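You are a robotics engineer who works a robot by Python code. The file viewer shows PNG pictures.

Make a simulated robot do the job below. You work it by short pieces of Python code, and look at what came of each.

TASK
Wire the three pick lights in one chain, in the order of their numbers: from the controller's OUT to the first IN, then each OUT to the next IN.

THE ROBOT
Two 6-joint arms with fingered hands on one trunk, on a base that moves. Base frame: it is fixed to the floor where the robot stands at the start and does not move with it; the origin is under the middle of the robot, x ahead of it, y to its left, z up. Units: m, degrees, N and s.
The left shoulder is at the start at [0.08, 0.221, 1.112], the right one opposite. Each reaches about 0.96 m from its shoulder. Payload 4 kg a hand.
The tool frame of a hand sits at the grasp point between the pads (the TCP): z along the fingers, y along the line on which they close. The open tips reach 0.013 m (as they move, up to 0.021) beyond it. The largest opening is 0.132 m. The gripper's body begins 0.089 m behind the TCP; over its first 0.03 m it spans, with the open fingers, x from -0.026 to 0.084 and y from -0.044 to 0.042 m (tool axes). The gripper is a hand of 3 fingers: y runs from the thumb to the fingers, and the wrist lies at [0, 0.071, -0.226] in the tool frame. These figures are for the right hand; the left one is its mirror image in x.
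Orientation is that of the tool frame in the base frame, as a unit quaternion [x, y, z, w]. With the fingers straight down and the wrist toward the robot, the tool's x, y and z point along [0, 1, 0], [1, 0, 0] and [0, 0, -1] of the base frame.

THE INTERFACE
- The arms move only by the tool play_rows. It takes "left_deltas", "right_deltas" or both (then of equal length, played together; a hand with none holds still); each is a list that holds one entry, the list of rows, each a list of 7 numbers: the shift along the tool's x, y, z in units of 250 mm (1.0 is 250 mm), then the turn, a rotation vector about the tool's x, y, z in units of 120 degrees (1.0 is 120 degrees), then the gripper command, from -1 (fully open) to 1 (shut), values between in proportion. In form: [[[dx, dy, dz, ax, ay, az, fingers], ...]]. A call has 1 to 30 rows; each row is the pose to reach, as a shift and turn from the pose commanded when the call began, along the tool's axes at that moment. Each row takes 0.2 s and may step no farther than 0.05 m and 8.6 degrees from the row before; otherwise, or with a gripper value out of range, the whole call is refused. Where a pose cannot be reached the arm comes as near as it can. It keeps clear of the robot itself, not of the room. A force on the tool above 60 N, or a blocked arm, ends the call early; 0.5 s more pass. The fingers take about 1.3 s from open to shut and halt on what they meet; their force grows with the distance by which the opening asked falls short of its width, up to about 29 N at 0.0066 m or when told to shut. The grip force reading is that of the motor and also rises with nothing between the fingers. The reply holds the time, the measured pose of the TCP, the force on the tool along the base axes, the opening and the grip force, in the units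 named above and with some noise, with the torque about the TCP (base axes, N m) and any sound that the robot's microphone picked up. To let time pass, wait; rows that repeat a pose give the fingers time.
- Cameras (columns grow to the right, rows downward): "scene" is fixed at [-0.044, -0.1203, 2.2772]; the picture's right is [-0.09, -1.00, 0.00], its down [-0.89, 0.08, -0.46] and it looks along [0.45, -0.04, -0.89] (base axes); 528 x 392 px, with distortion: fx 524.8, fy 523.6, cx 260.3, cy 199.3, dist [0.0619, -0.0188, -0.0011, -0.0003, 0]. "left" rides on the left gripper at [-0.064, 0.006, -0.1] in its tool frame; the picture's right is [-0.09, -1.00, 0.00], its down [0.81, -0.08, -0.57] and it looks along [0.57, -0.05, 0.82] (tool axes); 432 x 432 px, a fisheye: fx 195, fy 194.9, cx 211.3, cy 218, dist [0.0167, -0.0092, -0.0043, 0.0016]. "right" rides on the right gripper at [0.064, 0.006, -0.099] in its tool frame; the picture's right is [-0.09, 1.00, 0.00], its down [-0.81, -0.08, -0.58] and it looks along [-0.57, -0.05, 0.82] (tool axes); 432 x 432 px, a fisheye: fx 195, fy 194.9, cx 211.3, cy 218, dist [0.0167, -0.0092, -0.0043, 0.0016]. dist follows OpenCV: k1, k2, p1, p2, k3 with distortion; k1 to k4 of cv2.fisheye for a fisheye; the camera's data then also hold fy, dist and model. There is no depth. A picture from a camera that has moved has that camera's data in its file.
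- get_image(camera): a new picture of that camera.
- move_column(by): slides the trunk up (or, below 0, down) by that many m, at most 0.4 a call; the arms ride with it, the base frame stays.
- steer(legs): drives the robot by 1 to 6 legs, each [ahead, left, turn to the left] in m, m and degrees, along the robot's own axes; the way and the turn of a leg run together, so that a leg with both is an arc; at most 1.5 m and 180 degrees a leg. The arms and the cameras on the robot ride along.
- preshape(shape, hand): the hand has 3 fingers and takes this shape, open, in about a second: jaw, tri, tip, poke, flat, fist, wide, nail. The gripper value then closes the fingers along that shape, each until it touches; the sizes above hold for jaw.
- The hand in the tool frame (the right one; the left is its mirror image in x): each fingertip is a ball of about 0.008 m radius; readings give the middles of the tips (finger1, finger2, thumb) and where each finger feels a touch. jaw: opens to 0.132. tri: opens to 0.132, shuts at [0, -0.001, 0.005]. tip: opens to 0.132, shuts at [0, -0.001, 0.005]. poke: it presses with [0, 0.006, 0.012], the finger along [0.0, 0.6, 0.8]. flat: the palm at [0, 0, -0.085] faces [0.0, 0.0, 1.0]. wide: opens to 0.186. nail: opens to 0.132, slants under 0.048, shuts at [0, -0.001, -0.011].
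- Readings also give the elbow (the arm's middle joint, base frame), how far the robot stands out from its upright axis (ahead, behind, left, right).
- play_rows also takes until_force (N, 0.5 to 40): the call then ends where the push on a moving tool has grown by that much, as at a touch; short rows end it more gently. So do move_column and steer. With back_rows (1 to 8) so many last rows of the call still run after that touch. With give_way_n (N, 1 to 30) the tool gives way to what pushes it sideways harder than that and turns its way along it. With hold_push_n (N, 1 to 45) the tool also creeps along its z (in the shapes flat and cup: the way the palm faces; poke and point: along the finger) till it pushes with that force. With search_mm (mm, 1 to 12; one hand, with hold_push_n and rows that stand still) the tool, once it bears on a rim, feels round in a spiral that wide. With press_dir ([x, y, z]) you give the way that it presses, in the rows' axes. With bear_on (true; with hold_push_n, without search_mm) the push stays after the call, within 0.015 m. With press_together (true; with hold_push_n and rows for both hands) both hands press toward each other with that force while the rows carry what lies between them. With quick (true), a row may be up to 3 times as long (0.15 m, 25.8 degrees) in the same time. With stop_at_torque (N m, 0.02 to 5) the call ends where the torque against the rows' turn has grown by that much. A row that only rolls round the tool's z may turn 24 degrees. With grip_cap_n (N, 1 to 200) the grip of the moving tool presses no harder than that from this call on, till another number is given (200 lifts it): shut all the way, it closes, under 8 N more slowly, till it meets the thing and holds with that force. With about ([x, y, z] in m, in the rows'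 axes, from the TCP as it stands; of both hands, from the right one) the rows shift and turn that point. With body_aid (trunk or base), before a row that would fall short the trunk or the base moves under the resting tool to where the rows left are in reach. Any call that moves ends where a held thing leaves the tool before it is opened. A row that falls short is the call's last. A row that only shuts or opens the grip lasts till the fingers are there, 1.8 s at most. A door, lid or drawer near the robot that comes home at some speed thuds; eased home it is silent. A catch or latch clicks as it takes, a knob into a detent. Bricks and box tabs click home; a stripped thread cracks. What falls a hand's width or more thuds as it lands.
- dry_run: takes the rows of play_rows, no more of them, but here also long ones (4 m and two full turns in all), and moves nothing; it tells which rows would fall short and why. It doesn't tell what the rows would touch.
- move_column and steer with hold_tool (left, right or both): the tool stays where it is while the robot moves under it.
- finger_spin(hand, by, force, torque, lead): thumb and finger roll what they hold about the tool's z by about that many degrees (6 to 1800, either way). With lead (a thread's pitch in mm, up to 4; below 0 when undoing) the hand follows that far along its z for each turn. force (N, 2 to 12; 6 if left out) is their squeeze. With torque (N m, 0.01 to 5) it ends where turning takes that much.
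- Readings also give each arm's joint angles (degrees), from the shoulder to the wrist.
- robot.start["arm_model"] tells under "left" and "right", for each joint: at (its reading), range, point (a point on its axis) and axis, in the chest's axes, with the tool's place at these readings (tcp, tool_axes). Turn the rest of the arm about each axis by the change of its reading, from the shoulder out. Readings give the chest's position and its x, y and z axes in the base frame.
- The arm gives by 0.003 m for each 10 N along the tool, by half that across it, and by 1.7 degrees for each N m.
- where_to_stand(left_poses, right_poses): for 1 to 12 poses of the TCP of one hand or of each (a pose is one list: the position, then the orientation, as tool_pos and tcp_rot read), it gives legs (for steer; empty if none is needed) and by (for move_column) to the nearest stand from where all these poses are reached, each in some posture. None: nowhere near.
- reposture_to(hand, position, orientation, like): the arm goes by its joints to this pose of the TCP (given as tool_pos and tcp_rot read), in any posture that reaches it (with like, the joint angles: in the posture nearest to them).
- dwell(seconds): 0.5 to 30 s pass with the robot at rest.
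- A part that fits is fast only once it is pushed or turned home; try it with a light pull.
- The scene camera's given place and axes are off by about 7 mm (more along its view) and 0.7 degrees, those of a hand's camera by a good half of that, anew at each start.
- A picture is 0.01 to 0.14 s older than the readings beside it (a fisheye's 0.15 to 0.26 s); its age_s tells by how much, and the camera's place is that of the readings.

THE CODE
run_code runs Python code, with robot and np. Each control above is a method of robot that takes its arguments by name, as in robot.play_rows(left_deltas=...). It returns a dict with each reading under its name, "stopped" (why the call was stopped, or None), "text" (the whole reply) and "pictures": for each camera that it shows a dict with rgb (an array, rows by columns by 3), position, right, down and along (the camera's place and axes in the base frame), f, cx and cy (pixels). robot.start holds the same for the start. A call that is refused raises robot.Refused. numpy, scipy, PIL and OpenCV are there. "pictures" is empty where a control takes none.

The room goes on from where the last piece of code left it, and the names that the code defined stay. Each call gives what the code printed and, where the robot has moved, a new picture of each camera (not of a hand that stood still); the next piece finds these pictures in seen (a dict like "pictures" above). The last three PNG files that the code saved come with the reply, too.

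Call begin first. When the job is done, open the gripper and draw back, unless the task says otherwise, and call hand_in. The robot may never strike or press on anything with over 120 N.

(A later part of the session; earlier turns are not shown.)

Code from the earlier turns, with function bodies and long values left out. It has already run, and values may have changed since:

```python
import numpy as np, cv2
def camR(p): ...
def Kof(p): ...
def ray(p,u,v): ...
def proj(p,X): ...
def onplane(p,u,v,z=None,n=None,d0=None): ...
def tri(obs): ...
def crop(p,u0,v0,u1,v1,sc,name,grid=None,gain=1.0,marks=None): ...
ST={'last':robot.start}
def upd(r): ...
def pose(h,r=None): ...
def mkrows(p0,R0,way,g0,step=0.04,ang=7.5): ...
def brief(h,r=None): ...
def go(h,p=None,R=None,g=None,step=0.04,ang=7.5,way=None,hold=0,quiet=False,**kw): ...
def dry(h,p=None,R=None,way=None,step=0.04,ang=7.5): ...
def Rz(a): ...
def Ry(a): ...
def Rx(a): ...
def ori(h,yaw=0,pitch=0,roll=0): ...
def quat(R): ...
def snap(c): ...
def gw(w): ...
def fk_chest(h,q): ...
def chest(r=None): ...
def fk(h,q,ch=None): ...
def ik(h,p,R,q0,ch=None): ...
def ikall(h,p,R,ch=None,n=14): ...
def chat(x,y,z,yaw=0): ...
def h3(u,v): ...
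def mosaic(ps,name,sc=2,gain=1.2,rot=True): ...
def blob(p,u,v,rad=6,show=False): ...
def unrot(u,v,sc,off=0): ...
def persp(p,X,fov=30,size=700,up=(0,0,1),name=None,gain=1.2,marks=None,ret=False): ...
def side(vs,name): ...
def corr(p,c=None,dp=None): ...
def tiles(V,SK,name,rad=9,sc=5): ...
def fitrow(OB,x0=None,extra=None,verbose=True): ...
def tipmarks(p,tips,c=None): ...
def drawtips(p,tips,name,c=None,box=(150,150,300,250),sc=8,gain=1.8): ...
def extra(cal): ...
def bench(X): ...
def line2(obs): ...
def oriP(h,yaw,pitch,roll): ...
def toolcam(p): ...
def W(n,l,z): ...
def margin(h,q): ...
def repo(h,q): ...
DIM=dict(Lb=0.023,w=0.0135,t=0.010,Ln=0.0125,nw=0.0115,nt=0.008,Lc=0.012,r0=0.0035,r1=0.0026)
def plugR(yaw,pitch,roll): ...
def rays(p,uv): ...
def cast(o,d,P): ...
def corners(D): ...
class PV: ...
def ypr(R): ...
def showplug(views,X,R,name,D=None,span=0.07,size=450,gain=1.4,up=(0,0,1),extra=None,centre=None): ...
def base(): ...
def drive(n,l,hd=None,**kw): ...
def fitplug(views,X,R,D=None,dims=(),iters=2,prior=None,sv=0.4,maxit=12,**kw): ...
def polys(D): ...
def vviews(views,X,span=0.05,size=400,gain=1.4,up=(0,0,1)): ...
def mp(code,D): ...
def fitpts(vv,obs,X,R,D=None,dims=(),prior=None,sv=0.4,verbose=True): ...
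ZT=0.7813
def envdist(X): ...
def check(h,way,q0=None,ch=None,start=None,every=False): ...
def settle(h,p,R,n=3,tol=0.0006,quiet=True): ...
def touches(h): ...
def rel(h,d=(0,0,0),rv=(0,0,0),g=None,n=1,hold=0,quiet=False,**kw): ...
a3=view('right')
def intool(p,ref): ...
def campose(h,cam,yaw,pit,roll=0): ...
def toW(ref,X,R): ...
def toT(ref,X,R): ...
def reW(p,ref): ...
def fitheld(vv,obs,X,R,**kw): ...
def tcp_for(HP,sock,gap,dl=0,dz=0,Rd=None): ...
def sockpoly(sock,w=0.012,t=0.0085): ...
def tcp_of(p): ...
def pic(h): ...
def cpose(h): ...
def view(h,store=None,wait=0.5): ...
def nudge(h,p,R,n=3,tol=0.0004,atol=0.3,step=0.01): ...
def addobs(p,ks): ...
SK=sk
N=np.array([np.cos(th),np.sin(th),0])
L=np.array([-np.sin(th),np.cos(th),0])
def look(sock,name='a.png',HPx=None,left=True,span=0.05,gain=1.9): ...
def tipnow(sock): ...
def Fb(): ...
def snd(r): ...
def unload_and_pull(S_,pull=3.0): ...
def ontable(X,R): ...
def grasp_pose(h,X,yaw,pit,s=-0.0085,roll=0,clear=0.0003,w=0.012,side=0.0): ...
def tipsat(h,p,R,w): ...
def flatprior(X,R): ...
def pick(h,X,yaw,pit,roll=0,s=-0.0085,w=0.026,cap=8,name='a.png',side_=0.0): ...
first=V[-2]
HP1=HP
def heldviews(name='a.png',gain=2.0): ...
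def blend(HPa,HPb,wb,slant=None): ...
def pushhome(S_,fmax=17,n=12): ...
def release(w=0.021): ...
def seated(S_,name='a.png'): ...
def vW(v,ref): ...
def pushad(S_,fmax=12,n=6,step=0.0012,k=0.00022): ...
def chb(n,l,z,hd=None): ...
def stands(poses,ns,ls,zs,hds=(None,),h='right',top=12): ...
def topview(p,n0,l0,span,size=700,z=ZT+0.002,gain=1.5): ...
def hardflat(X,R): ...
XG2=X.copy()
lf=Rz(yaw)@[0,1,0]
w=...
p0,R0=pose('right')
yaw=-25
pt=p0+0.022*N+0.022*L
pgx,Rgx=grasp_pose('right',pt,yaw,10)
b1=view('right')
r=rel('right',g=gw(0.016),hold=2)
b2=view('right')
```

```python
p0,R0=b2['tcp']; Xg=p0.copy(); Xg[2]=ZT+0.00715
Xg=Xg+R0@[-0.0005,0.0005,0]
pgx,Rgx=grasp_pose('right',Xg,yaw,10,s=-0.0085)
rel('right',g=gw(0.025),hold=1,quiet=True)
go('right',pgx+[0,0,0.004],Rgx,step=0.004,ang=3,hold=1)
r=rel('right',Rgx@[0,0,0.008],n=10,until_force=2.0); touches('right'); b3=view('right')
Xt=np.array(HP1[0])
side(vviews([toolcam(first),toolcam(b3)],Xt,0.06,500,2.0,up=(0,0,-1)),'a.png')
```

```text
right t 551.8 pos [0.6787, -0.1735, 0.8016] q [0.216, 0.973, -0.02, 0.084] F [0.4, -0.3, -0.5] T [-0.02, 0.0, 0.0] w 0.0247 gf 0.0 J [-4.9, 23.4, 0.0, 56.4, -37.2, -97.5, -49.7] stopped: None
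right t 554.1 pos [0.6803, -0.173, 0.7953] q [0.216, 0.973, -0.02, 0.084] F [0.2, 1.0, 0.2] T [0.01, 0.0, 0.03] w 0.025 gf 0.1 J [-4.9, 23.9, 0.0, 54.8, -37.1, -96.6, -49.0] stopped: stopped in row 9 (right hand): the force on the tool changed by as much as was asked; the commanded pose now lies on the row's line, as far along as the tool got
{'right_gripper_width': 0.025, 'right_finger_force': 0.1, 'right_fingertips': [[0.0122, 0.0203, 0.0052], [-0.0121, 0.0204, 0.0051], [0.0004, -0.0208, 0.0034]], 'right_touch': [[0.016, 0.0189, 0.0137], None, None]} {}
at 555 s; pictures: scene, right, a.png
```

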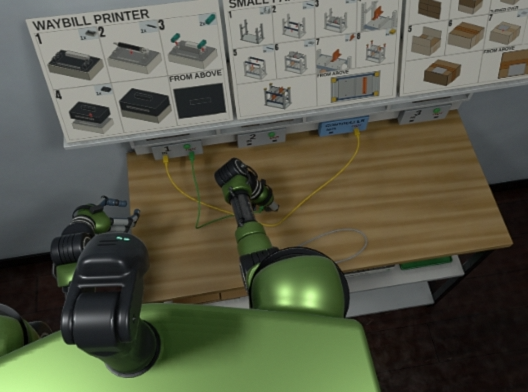

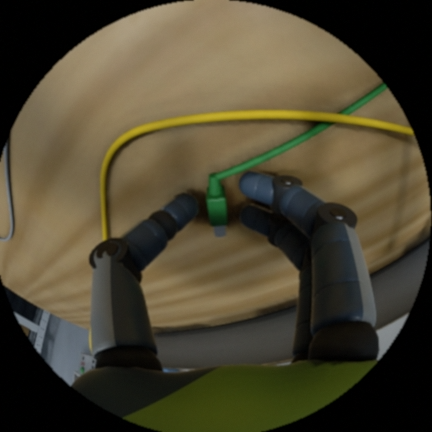

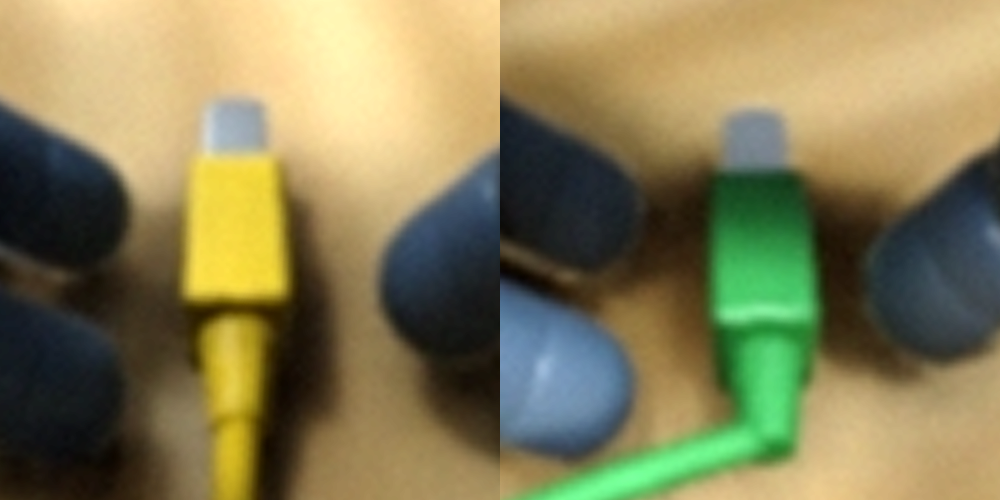

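```python
ax=Rz(yaw)@[1,0,0]; lf=Rz(yaw)@[0,1,0]
rel('right',np.array([0,0,0.0015])-0.0024*ax-0.001*lf,n=2,hold=1,quiet=True)
r=rel('right',[0,0,-0.004],n=8,until_force=2.2); touches('right'); b3=view('right')
r=rel('right',g=1.0,hold=3,grip_cap_n=8); touches('right'); b4=view('right')
side(vviews([toolcam(first),toolcam(b3),toolcam(b4)],Xt,0.06,500,2.0,up=(0,0,-1)),'a.png')
```

```text
right t 557.3 pos [0.6775, -0.1724, 0.7966] q [0.216, 0.973, -0.02, 0.084] F [0.1, 0.3, 0.7] T [0.0, -0.01, 0.0] w 0.025 gf 0.1 J [-5.0, 23.4, 0.0, 55.6, -37.0, -96.9, -49.2] stopped: stopped in row 7 (right hand): the force on the tool changed by as much as was asked; the commanded pose now lies on the row's line, as far along as the tool got
{'right_gripper_width': 0.025, 'right_finger_force': 0.1, 'right_fingertips': [[0.012, 0.0197, 0.0046], [-0.0121, 0.0204, 0.0051], [0.0004, -0.0208, 0.0034]], 'right_touch': [[0.0168, 0.0193, 0.0145], None, None]} {}
right t 559.6 pos [0.6773, -0.1723, 0.7968] q [0.216, 0.973, -0.02, 0.084] F [-0.6, 0.3, -0.1] T [0.01, 0.03, 0.01] w 0.008 gf 8.1 J [-5.0, 23.4, 0.0, 55.6, -37.1, -96.9, -49.2] stopped: None
{'right_gripper_width': 0.008, 'right_finger_force': 8.1, 'right_fingertips': [[0.011, 0.0055, 0.0047], [-0.0117, 0.0117, 0.0045], [0.0008, -0.0142, 0.0029]], 'right_touch': [[0.0101, 0.001, 0.0065], [-0.0119, 0.0053, 0.0052], [0.0008, -0.0081, 0.0037]]} {}
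at 560 s; pictures: scene, right, a.png
```

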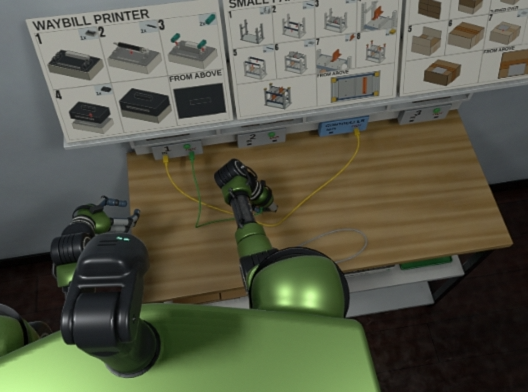

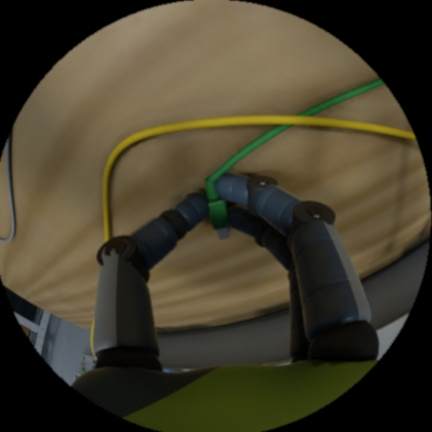

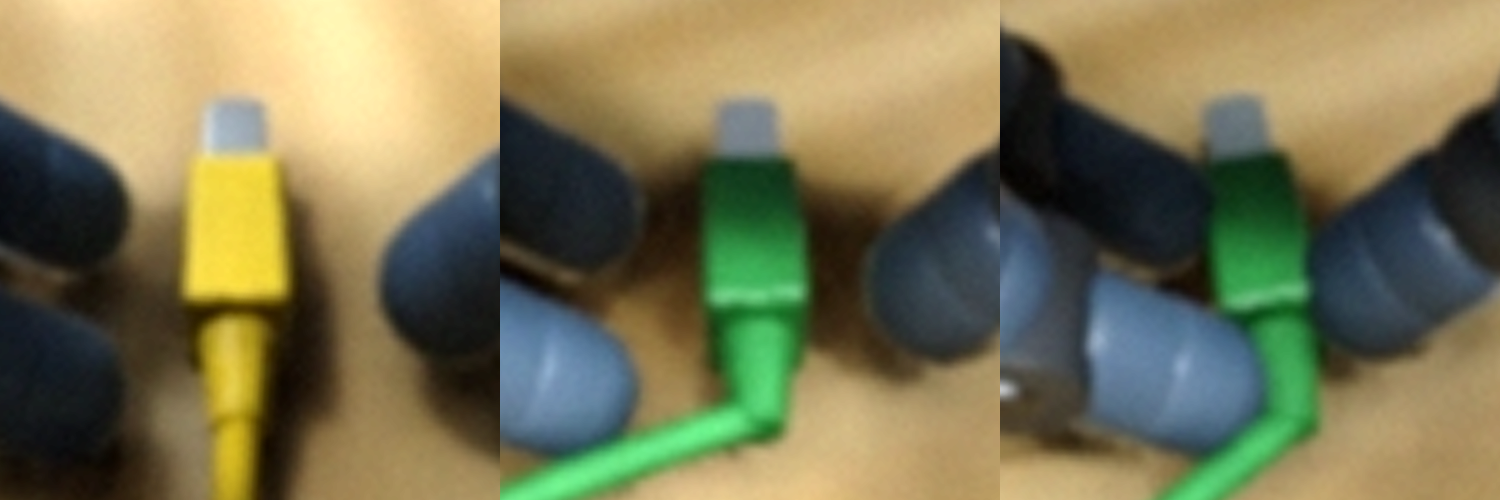

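```python
rel('right',[0,0,0.018],n=4,hold=1,quiet=True)
r=rel('right',g=1.0,hold=4,grip_cap_n=18); touches('right'); b5=view('right')
p0,R0=pose('right')
w=[(p0+0.02*N+[0,0,0.012],oriP('right',15,10,0),None)]
check('right',w); go('right',way=w,step=0.01,ang=5,quiet=True)
c0_,C0=chest()
for z in (1.33,1.30):
    for l in (0.581,0.40):
        q,e=ik('right',*pose('right'),np.array(ST['last']['right_joint angles']),chb(-0.768,l,z)); ql,el=ik('left',*pose('left'),np.array(ST['last']['left_joint angles']),chb(-0.768,l,z)); print(z,l,np.round(q),round(e,3),np.round(ql),round(el,3))
b6=view('right')
side(vviews([toolcam(a3),toolcam(b5),toolcam(b6)],Xt,0.06,500,2.0,up=(0,0,-1)),'a.png')
```

```text
right t 562.5 pos [0.6782, -0.1732, 0.8152] q [0.216, 0.973, -0.02, 0.084] F [0.0, -0.2, -0.3] T [-0.02, 0.0, -0.03] w 0.0068 gf 18.0 J [-5.0, 22.5, 0.0, 60.0, -37.4, -99.7, -51.3] stopped: None
{'right_gripper_width': 0.0068, 'right_finger_force': 18.0, 'right_fingertips': [[0.011, 0.0055, 0.0047], [-0.0125, 0.0112, 0.005], [0.0, -0.0131, 0.0032]], 'right_touch': [[0.01, 0.0011, 0.0077], [-0.0115, 0.006, 0.0035], [0.0005, -0.007, 0.0033]]} {}
rows 6 end q [ -3.  16.  71. -40. -76. -86.] margin 18.963 @0; ikerr -0.000 @5; jump -6.118 @5; wrist 0.119 ledge@0; elbow 0.346 table@5; fore 0.200 ledge@0; tcp 0.036 table@0; cam 0.109 table@0;
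1.33 0.581 [ -4.  17.   0.  90. -39. -92. -99.] 0.0 [   0.   -2.    0.  132.    7.  -70. -124.] 0.0
1.33 0.4 [ -24.   24.    0.   80.  -42. -102.  -82.] 0.0 [  30.    5.    0.  124.   33.  -77. -148.] 0.0
1.3 0.581 [  -4.   18.    0.   94.  -39.  -96. -102.] 0.0 [   0.    1.    0.  135.    7.  -76. -124.] 0.0
1.3 0.4 [ -24.   25.    0.   83.  -43. -105.  -85.] 0.0 [  30.    8.    0.  126.   33.  -82. -145.] 0.0
at 566 s; pictures: scene, right, a.png
```

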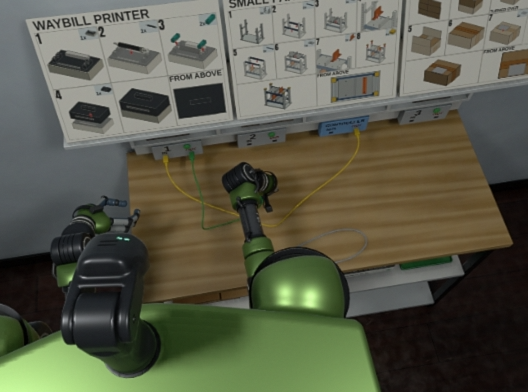

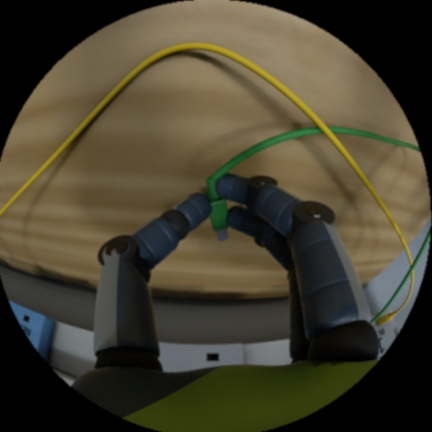

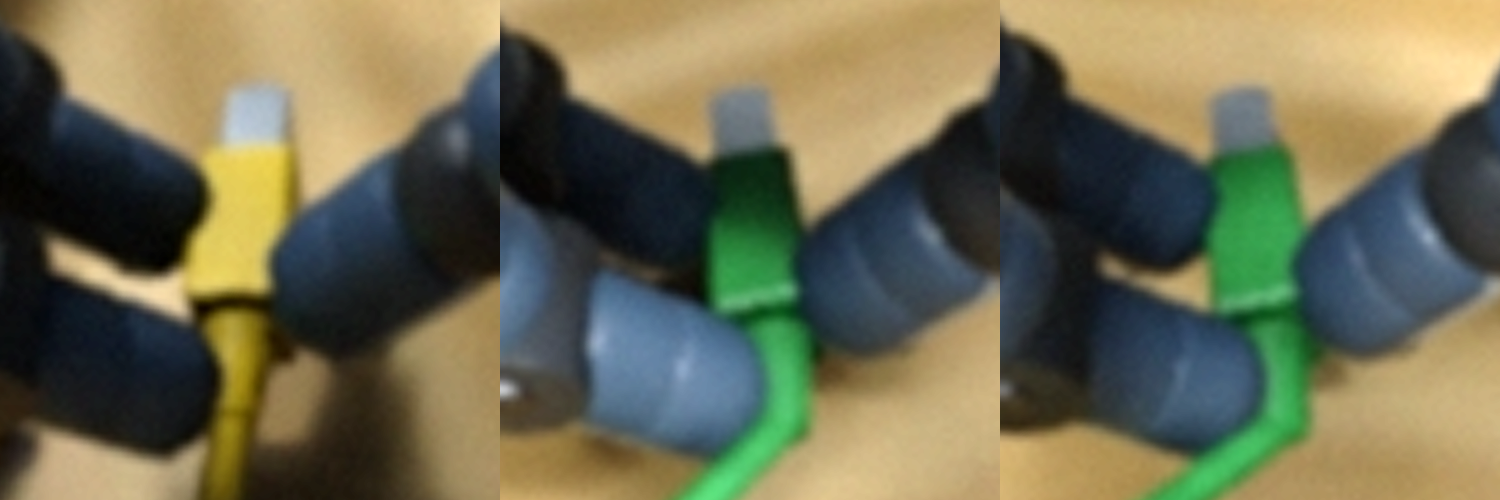

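```python
r=upd(robot.move_column(by=float(1.32-chest()[0][2]),hold_tool='both')); print(r['stopped'],r['chest position'])
p0,R0=pose('right')
go('right',p0+0.015*N+[0,0,0.01],oriP('right',40,12,15),step=0.01,ang=5,quiet=True)
drive(-0.765,0.40,hd=base()[1],hold_tool='both'); brief('right')
S_=SK['2in']
ps,Rs=tcp_for(HP1,S_,0.075)
w=[(W(-0.13,0.335,0.86),oriP('right',45,15,50),None),(ps+[0,0,0.004],Rs,None)]
check('right',w,every=True)
```

```text
None [0.0696, 0.0229, 1.3199]
base [-0.7652  0.3946] 5.5 None [0.664, 0.29, 0.453, 0.307]
right t 574.9 pos [0.7126, -0.1762, 0.8358] q [-0.323, 0.932, 0.158, 0.053] F [0.8, 0.6, 0.3] T [0.0, -0.03, 0.0] w 0.0074 gf 12.5 J [-14.4, 22.3, 0.0, 87.7, -20.4, -91.6, -108.0] stopped: None
0 [ -11.   25.   85.  -13.  -93. -110.]
1 [  -9.   27.   81.   -6.  -94. -111.]
2 [  -6.   29.   77.    1.  -95. -112.]
3 [  -4.   32.   72.    8.  -96. -113.]
4 [  -2.   34.   66.   14.  -96. -115.]
5 [  -0.   34.   64.   20.  -95. -112.]
6 [   2.   33.   63.   25.  -95. -110.]
7 [   3.   33.   62.   30.  -94. -107.]
8 [   5.   32.   61.   36.  -92. -105.]
9 [   6.   31.   61.   41.  -91. -103.]
10 [   7.   30.   60.   46.  -89. -100.]
11 [  8.  28.  59.  52. -88. -98.]
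12 [  9.  27.  59.  57. -86. -96.]
rows 13 end q [  9.  27.  59.  57. -86. -96.] margin 19.047 @4; ikerr -0.000 @4; jump -7.536 @0; wrist 0.071 ledge@2; elbow 0.227 table@0; fore 0.143 ledge@4; tcp 0.059 table@0; cam 0.076 table@12;
at 575 s; pictures: scene, right, left
```

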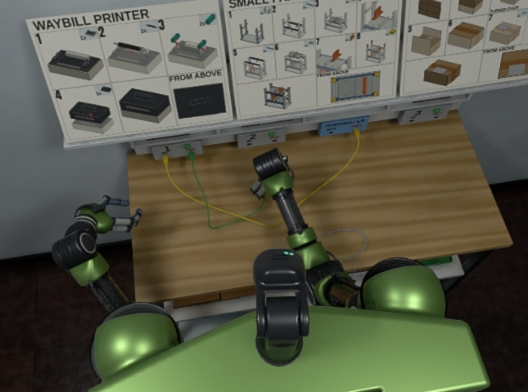

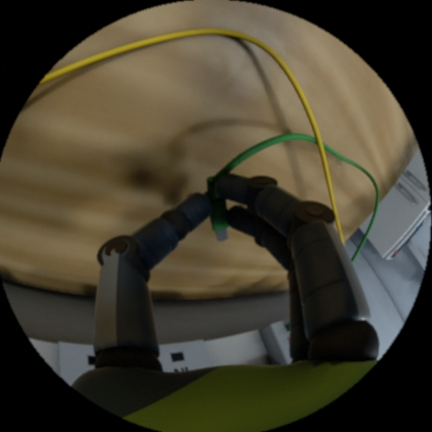

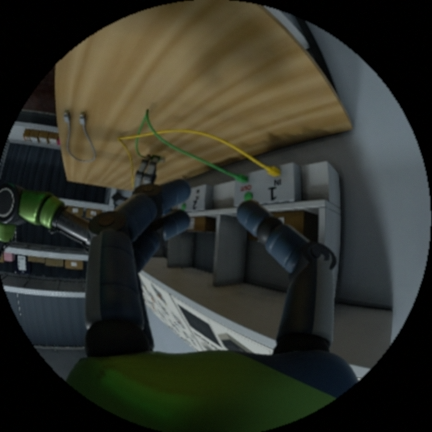

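```python
b7=view('right'); touches('right')
side(vviews([toolcam(a3),toolcam(b6),toolcam(b7)],Xt,0.06,500,2.6,up=(0,0,-1)),'a.png')
```

```text
{'right_gripper_width': 0.0074, 'right_finger_force': 12.7, 'right_fingertips': [[0.011, 0.0055, 0.0047], [-0.0125, 0.0112, 0.005], [0.0, -0.0131, 0.0032]], 'right_touch': [[0.0111, 0.0009, 0.0072], [-0.0114, 0.0059, 0.0046], [0.0005, -0.0068, 0.0039]]} {}
at 575 s; pictures: scene, a.png
```

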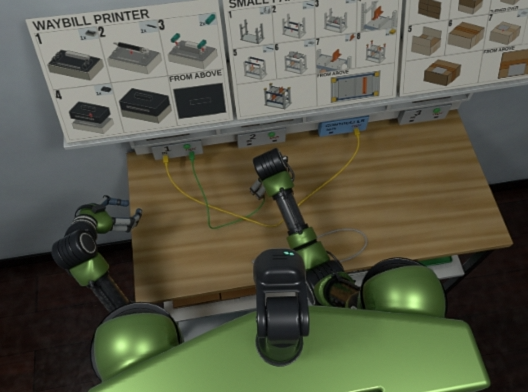

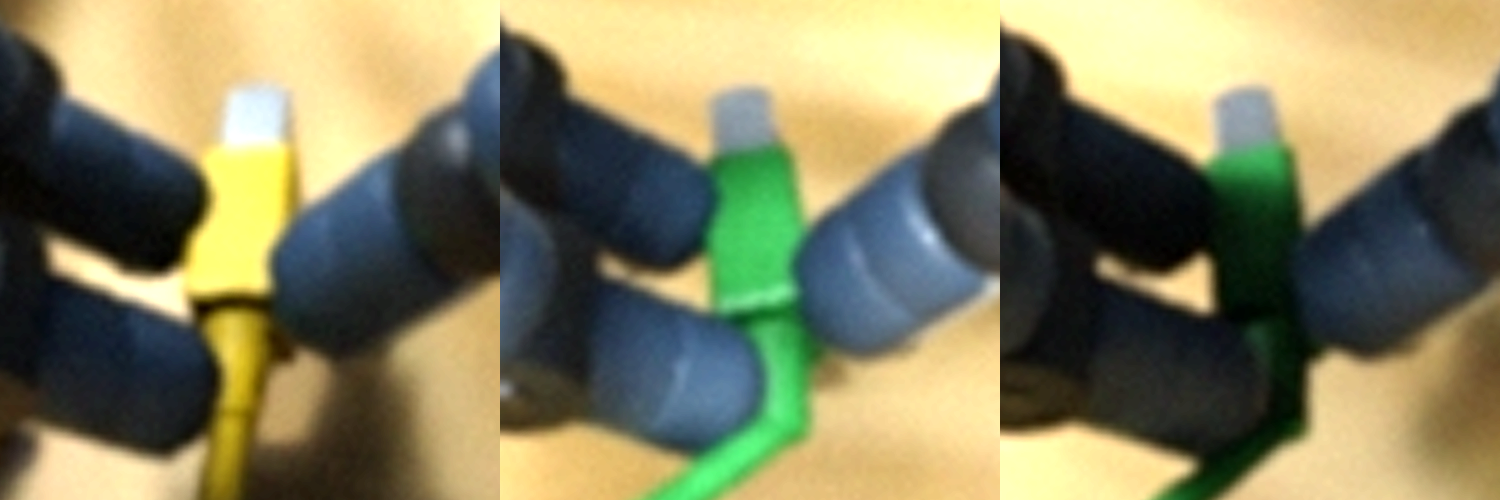

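```python
r=rel('right',g=1.0,hold=4,grip_cap_n=17); touches('right')
go('right',way=w,step=0.02,ang=5); 
r=upd(robot.move_column(by=float(1.255-chest()[0][2]),hold_tool='both')); print(r['stopped'],r['chest position']); brief('right'); touches('right')
pl,Rl=pose('left')
pr,_=pose('right'); pc=pr+0.009*N+0.009*L; hd=Rz(-60)@[1,0,0]
p1,R1=campose('left',pc-0.135*hd+[0,0,0.05],-60,50); p1=p1+0.03*L+[0,0,0.03]; print(bench(p1),bench(pl))
check('left',[(p1,R1,None)])
```

```text
right t 577.3 pos [0.7129, -0.1771, 0.8357] q [-0.323, 0.932, 0.158, 0.053] F [0.2, -0.7, -0.8] T [0.03, 0.02, -0.05] w 0.0074 gf 12.1 J [-14.2, 22.4, 0.0, 87.7, -20.3, -91.5, -108.2] stopped: None
{'right_gripper_width': 0.0074, 'right_finger_force': 12.1, 'right_fingertips': [[0.011, 0.0055, 0.0047], [-0.0125, 0.0112, 0.005], [0.0, -0.0131, 0.0032]], 'right_touch': [[0.0101, 0.0006, 0.0073], [-0.0127, 0.0066, 0.0039], [0.0005, -0.007, 0.0039]]} {}
right t 581.8 pos [0.7442, -0.1679, 0.8963] q [0.0, 0.665, 0.746, 0.042] F [-0.5, -0.1, 0.4] T [0.0, 0.0, 0.04] w 0.0075 gf 12.1 J [8.5, 26.3, 0.0, 60.4, 56.8, -85.8, -95.2] stopped: None
None [0.0871, -0.1599, 1.2547]
right t 583.4 pos [0.7439, -0.1677, 0.8963] q [-0.001, 0.666, 0.745, 0.042] F [0.3, -0.2, -1.1] T [-0.01, -0.02, 0.01] w 0.0075 gf 12.0 J [8.5, 25.4, 0.0, 72.7, 56.5, -92.1, -85.7] stopped: None
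{'right_gripper_width': 0.0075, 'right_finger_force': 12.0, 'right_fingertips': [[0.011, 0.0055, 0.0047], [-0.0125, 0.0112, 0.005], [0.0, -0.0131, 0.0032]], 'right_touch': [[0.0109, 0.0013, 0.0074], [-0.0122, 0.0059, 0.0034], [0.0, -0.0065, 0.003]]} {}
[-0.1023  0.3893  0.961 ] [-0.2214  0.6947  1.0027]
rows 9 end q [ -13.   21.  108.    4.  -69. -122.] margin 17.179 @0; ikerr -0.000 @0; jump -5.999 @0; wrist 0.129 ledge@8; elbow 0.171 table@8; fore 0.239 ledge@8; tcp 0.102 face@8; cam 0.136 face@8;
at 583 s; pictures: scene, right
```

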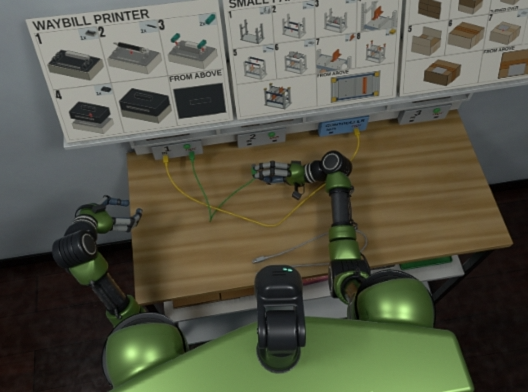

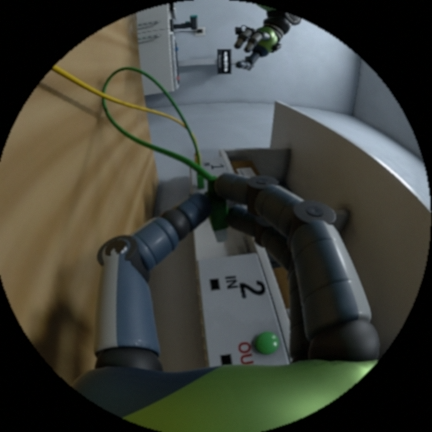

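```python
go('left',p1+0.05*L+[0,0,0.03],R1,quiet=True)
ref,vs,vv,Xw,Rw=heldviews(gain=2.3)
```

```text
rows 5 end q [ -22.   31.   99.   -5.  -71. -116.] margin 37.022 @0; ikerr -0.000 @3; jump -5.529 @4; wrist 0.097 ledge@4; elbow 0.169 table@0; fore 0.193 ledge@4; tcp 0.077 face@4; cam 0.110 face@4;
at 589 s; pictures: scene, left, a.png
```

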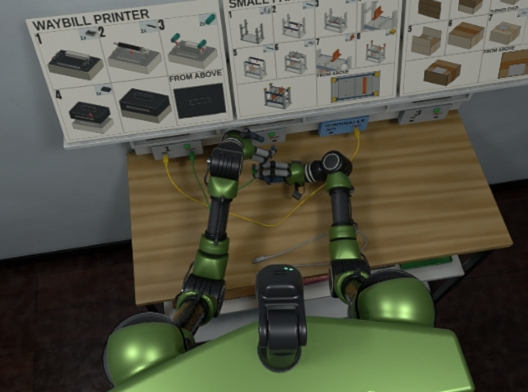

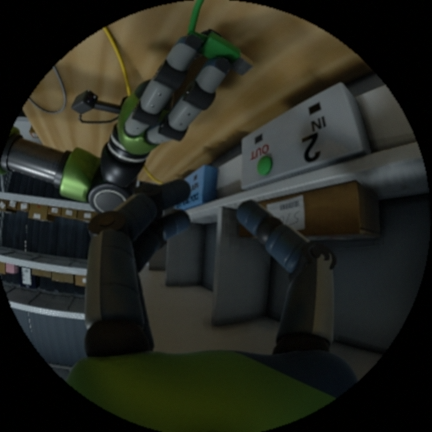

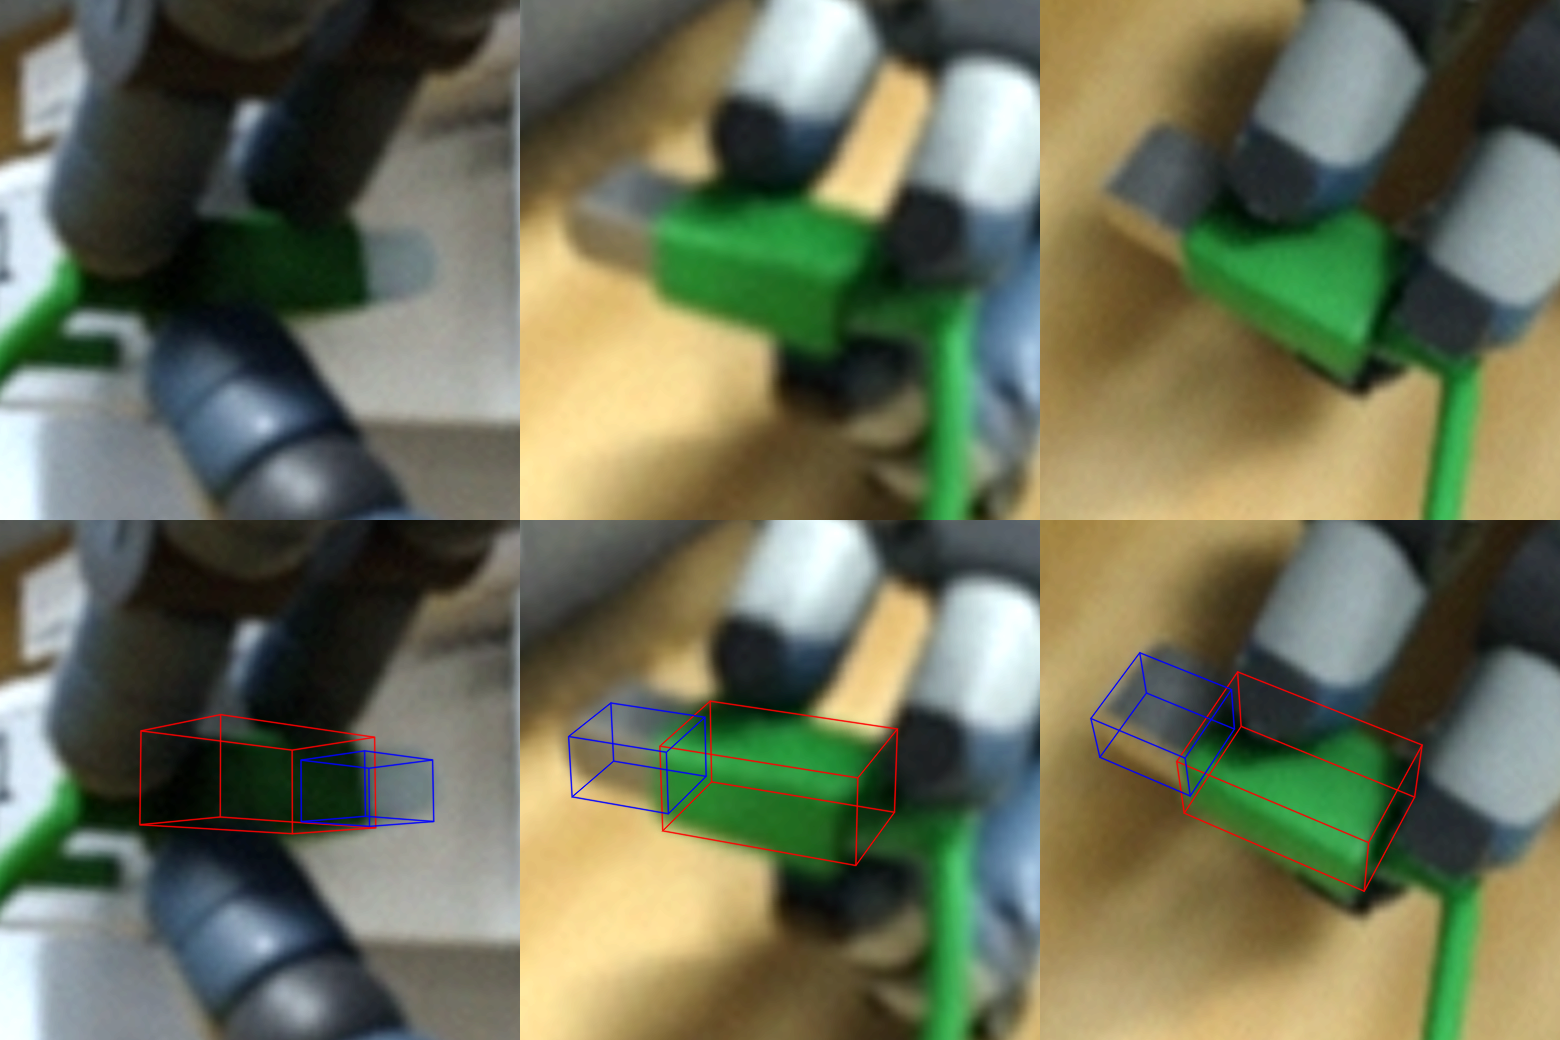

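```python
obs=[{'bf-+':(353,213),'bf--':(368,303),'nf-+':(424,230),'nf--':(429,292)},
{'bf++':(135,218),'bf+-':(137,292),'br++':(318,275),'br+-':(315,357),'br-+':(360,222),'bf-+':(192,180),'nf++':(55,203),'nf+-':(57,252),'nf-+':(112,163)},
{'bf++':(143,235),'bf+-':(150,280),'br++':(322,338),'br+-':(312,380),'br-+':(358,228),'nf++':(68,187),'nf-+':(125,122)}]
X,R=fitheld(vv,obs,Xw,Rw)
HPfit=toT(ref,X,R); print(HPfit,'slant',np.degrees(np.arcsin(HPfit[1][2,0])))
showplug(vs,X,R,'a.png',span=0.06,size=520,gain=2.3)
```

```text
X [ 0.7531 -0.1589  0.8972] ypr [  0.3   5.  177.1] {} rms mm 0.73 sd mm [0.7 0.8 0.6] sd deg [1.1 0.6 0.6] dv [-1.1  0.4 -0.8 -0.6  0.3 -0.2]
own-camera shift mm [-1.3367  0.3892]
(array([-0.008 , -0.0011,  0.0107]), array([[-0.9975,  0.062 ,  0.0334],
       [ 0.023 , -0.1613,  0.9866],
       [ 0.0665,  0.985 ,  0.1595]])) slant 3.8142593747230227
at 589 s; pictures: a.png
```

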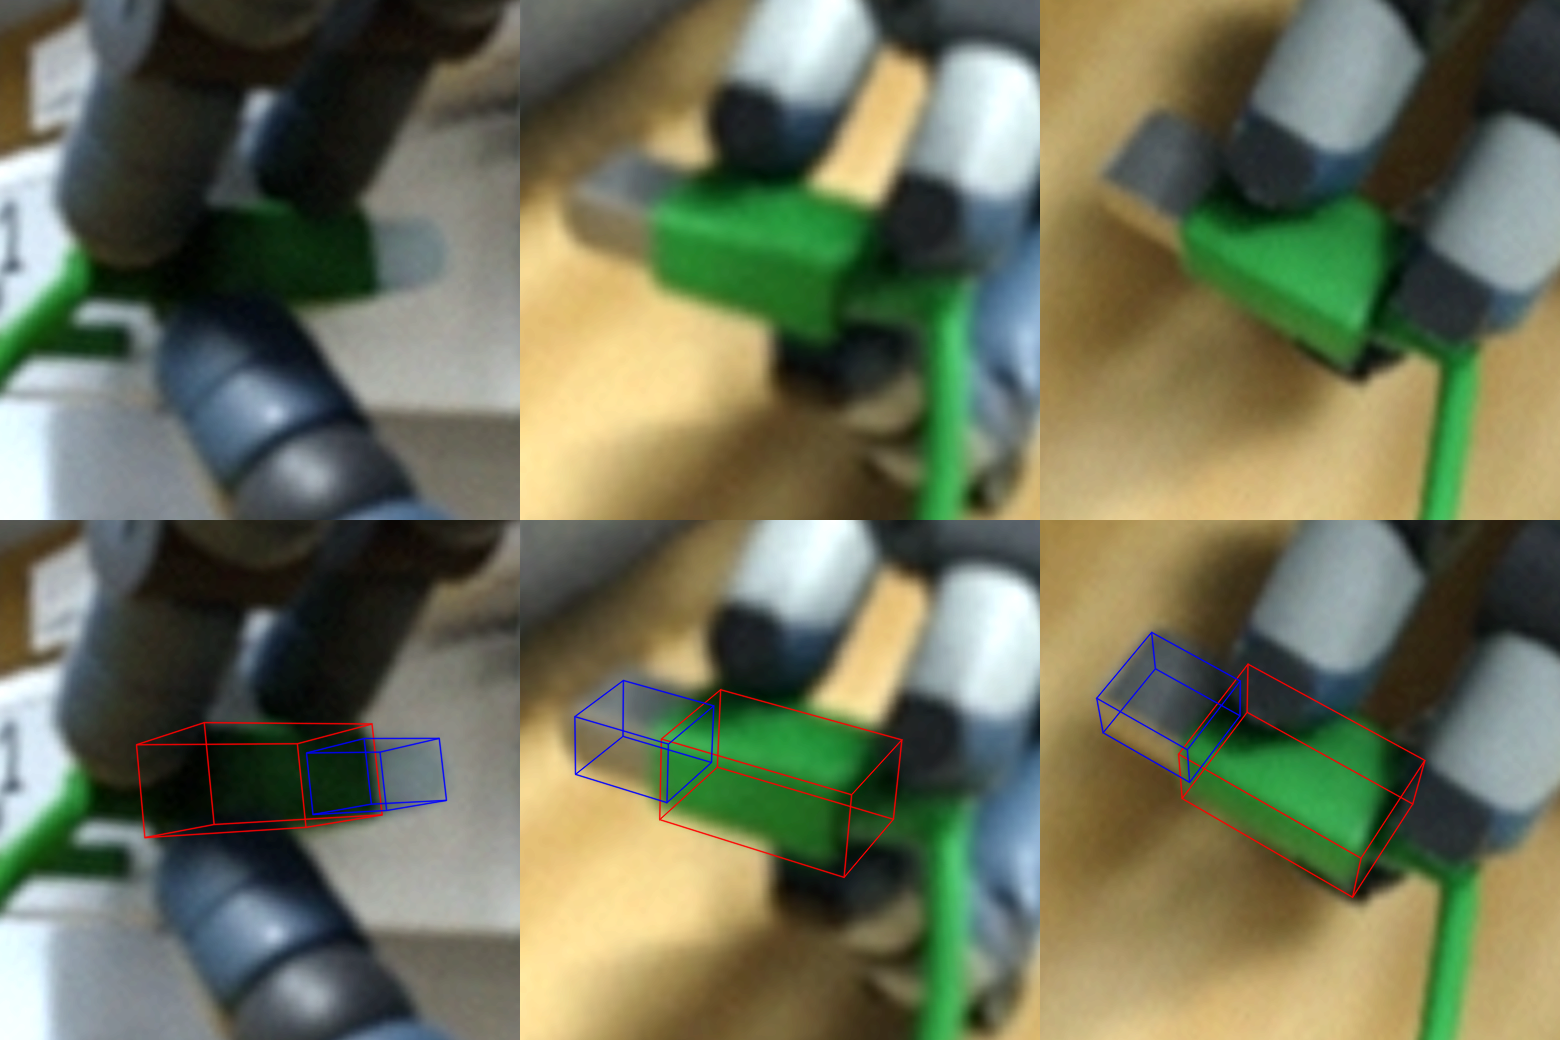

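```python
def clr(HPx,S,gap=-0.0145):
    p,R=tcp_for(HPx,S,gap); out={}
    for nm,t in (('tip',[-.021,.012,.004]),('f30',[-.0235,.03,-.03]),('f60',[-.0245,.04,-.06]),('f90',[-.026,.04,-.089]),('body',[-.028,0,-.138]),('wrist',[0,.071,-.226])):
        out[nm]=np.round(bench(p+R@t)*1000).astype(int).tolist()
    return out
print('1in HP1',clr(HP1,SK['1in'],-0.013))
for sl in (6,7.5,9):
    print(sl,clr(blend(HPfit,HP1,0.15,slant=sl),SK['2in']))
print(bench(SK['2out']+0.010*L+[0,0,0.038]))
```

```text
1in HP1 {'tip': [-1, 591, 906], 'f30': [-5, 555, 920], 'f60': [-8, 525, 926], 'f90': [-11, 496, 923], 'body': [-13, 452, 878], 'wrist': [-58, 362, 937]}
6 {'tip': [3, 330, 906], 'f30': [2, 294, 918], 'f60': [-1, 263, 923], 'f90': [-2, 234, 919], 'body': [-5, 192, 872], 'wrist': [-42, 97, 929]}
7.5 {'tip': [2, 330, 906], 'f30': [0, 293, 918], 'f60': [-3, 262, 923], 'f90': [-5, 234, 919], 'body': [-9, 192, 872], 'wrist': [-48, 98, 929]}
9 {'tip': [2, 330, 906], 'f30': [-1, 293, 918], 'f60': [-5, 262, 923], 'f90': [-8, 234, 919], 'body': [-13, 192, 872], 'wrist': [-55, 99, 929]}
[-0.      0.2701  0.9319]
at 589 s; pictures: none, as the robot has not moved
```

```python
HP=blend(HPfit,HP1,0.25,slant=7.0)
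# keep the nose tip where the fit has it
tipT=HPfit[0]+HPfit[1][:,0]*(DIM['Lb']/2+DIM['Ln']); HP=(tipT-HP[1][:,0]*(DIM['Lb']/2+DIM['Ln']),HP[1])
p_,R_=tcp_for(HP,S_,0.010); p_in,R_in=tcp_for(HP,S_,-0.013)
check('right',[(p_,R_,None),(p_in,R_in,None)])
rel('left',[0,0,.010],quiet=True)
p2,R2=tcp_for(HP,S_,0.025)
go('right',way=[(p2,R2,None),(p_,R_,None)],step=0.015,ang=4,hold=2,quiet=True); brief('right')
print(tipnow(S_))
vs=look(S_)
side(vviews(vs,SK['2out']+0.02*L+[0,0,0.03],0.16,600,1.9),'b.png')
```

```text
rows 3 end q [   7.   51.   24.   59.  -83. -102.] margin 22.156 @2; ikerr -0.000 @0; jump -17.794 @2; wrist 0.048 face@2; elbow 0.183 table@0; fore 0.150 table@0; tcp 0.020 face@2; cam 0.074 table@1;
right t 592.0 pos [0.8097, -0.16, 0.8931] q [0.015, 0.653, 0.757, 0.009] F [0.6, 0.4, 0.0] T [-0.01, 0.01, 0.01] w 0.0075 gf 11.7 J [7.6, 41.1, 0.0, 44.3, 58.5, -87.9, -93.6] stopped: None
(array([-11.0171,   0.1588,  -0.1004]), array([5. , 0.2, 0. ]))
tip - socket (n,l,z) mm [-11.2   0.4  -0.1] ypr [5.  0.2 0. ] F [-0.5, 0.5, -0.6]
at 593 s; pictures: scene, right, left, a.png, b.png
```

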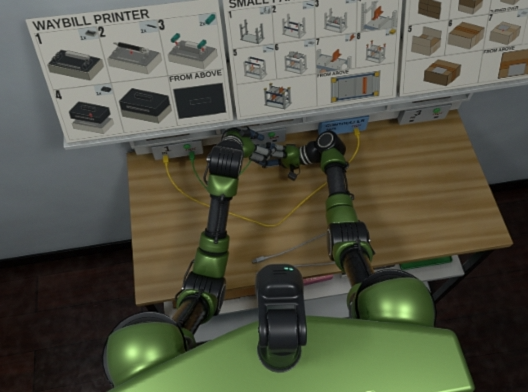

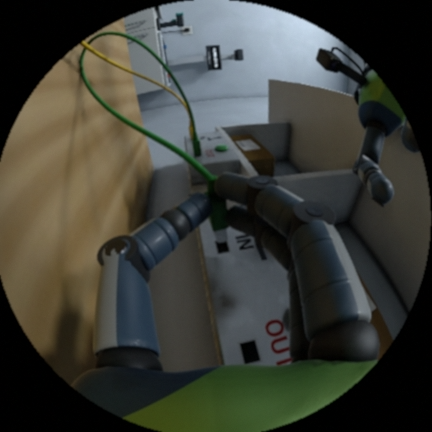

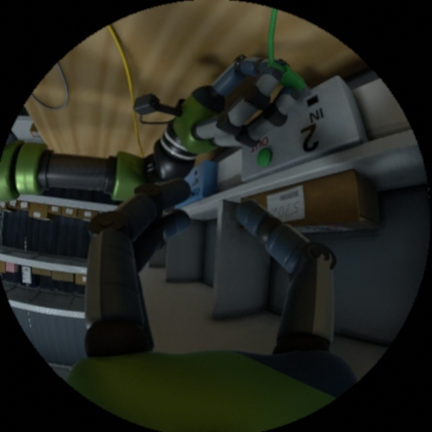

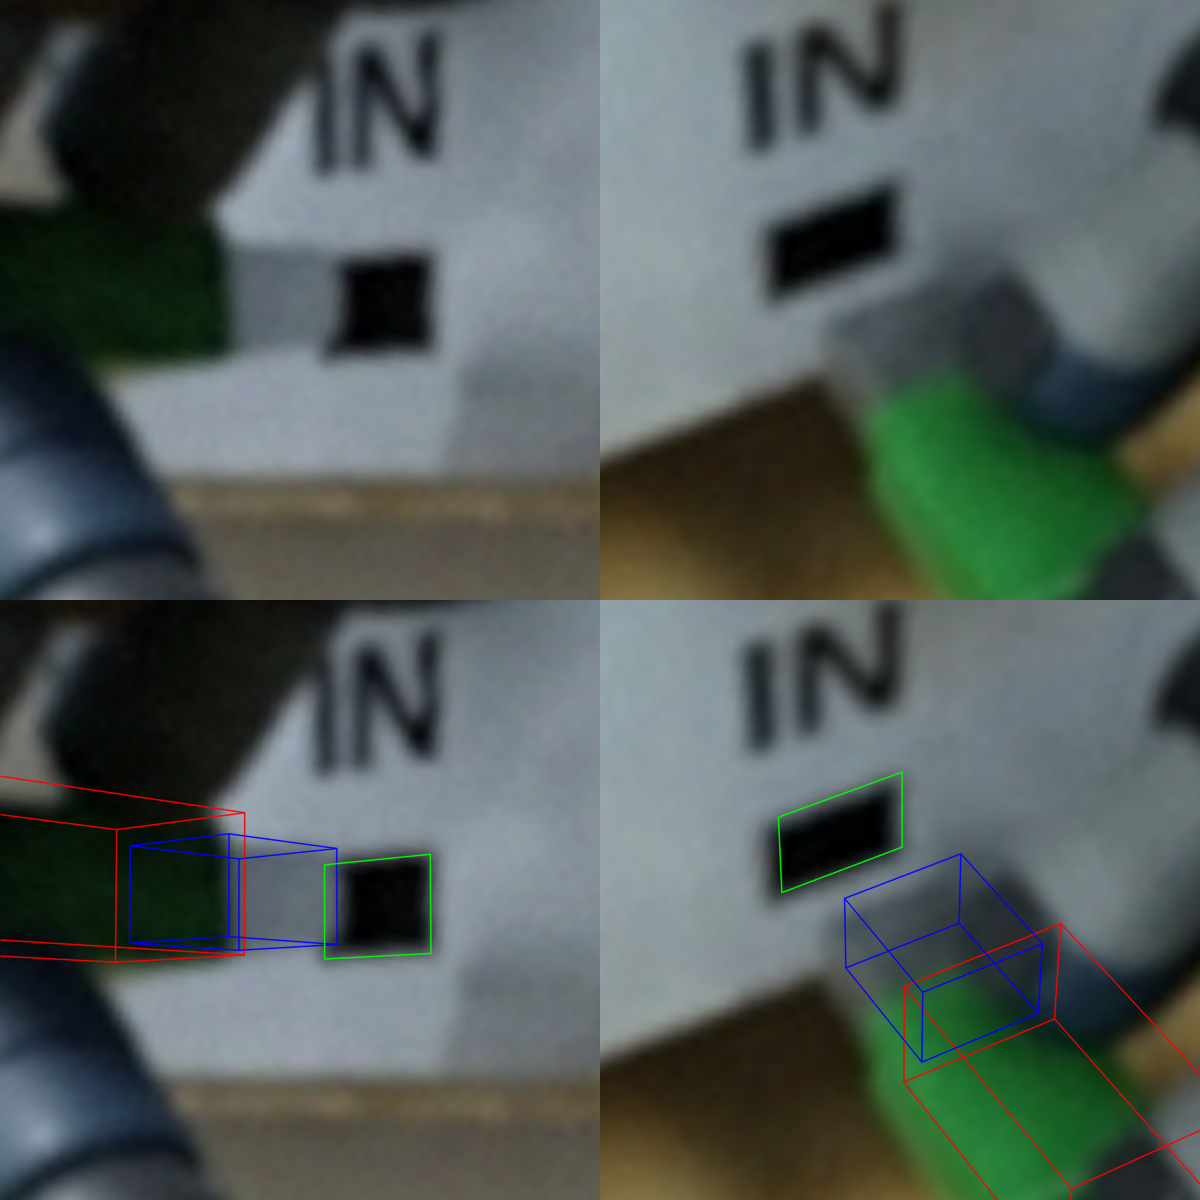

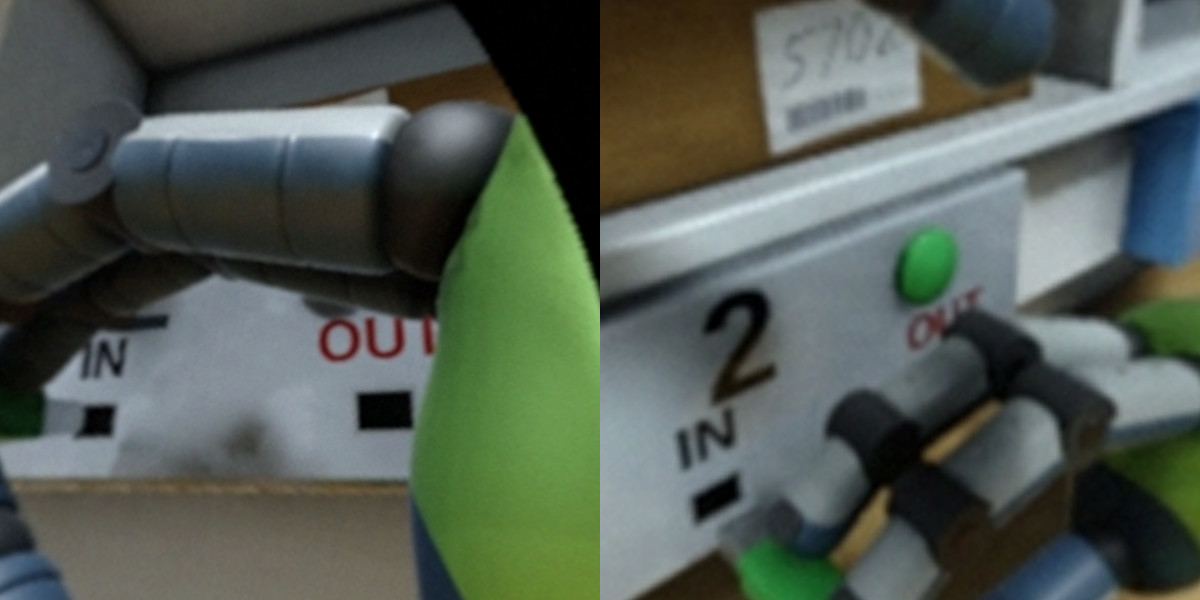

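```python
rel('right',0.008*N-0.0003*L,n=4,hold=2,quiet=True,until_force=2)
print(tipnow(S_),Fb())
vs=look(S_,span=0.04)
```

```text
(array([-2.3   ,  1.1025, -1.1405]), array([  5.1,   0. , 180. ])) [ 0.6  0.1 -0.5]
tip - socket (n,l,z) mm [-2.2  1.1 -1.2] ypr [  5.1   0.1 180. ] F [-1.0, -0.3, -0.4]
at 594 s; pictures: scene, right, a.png
```

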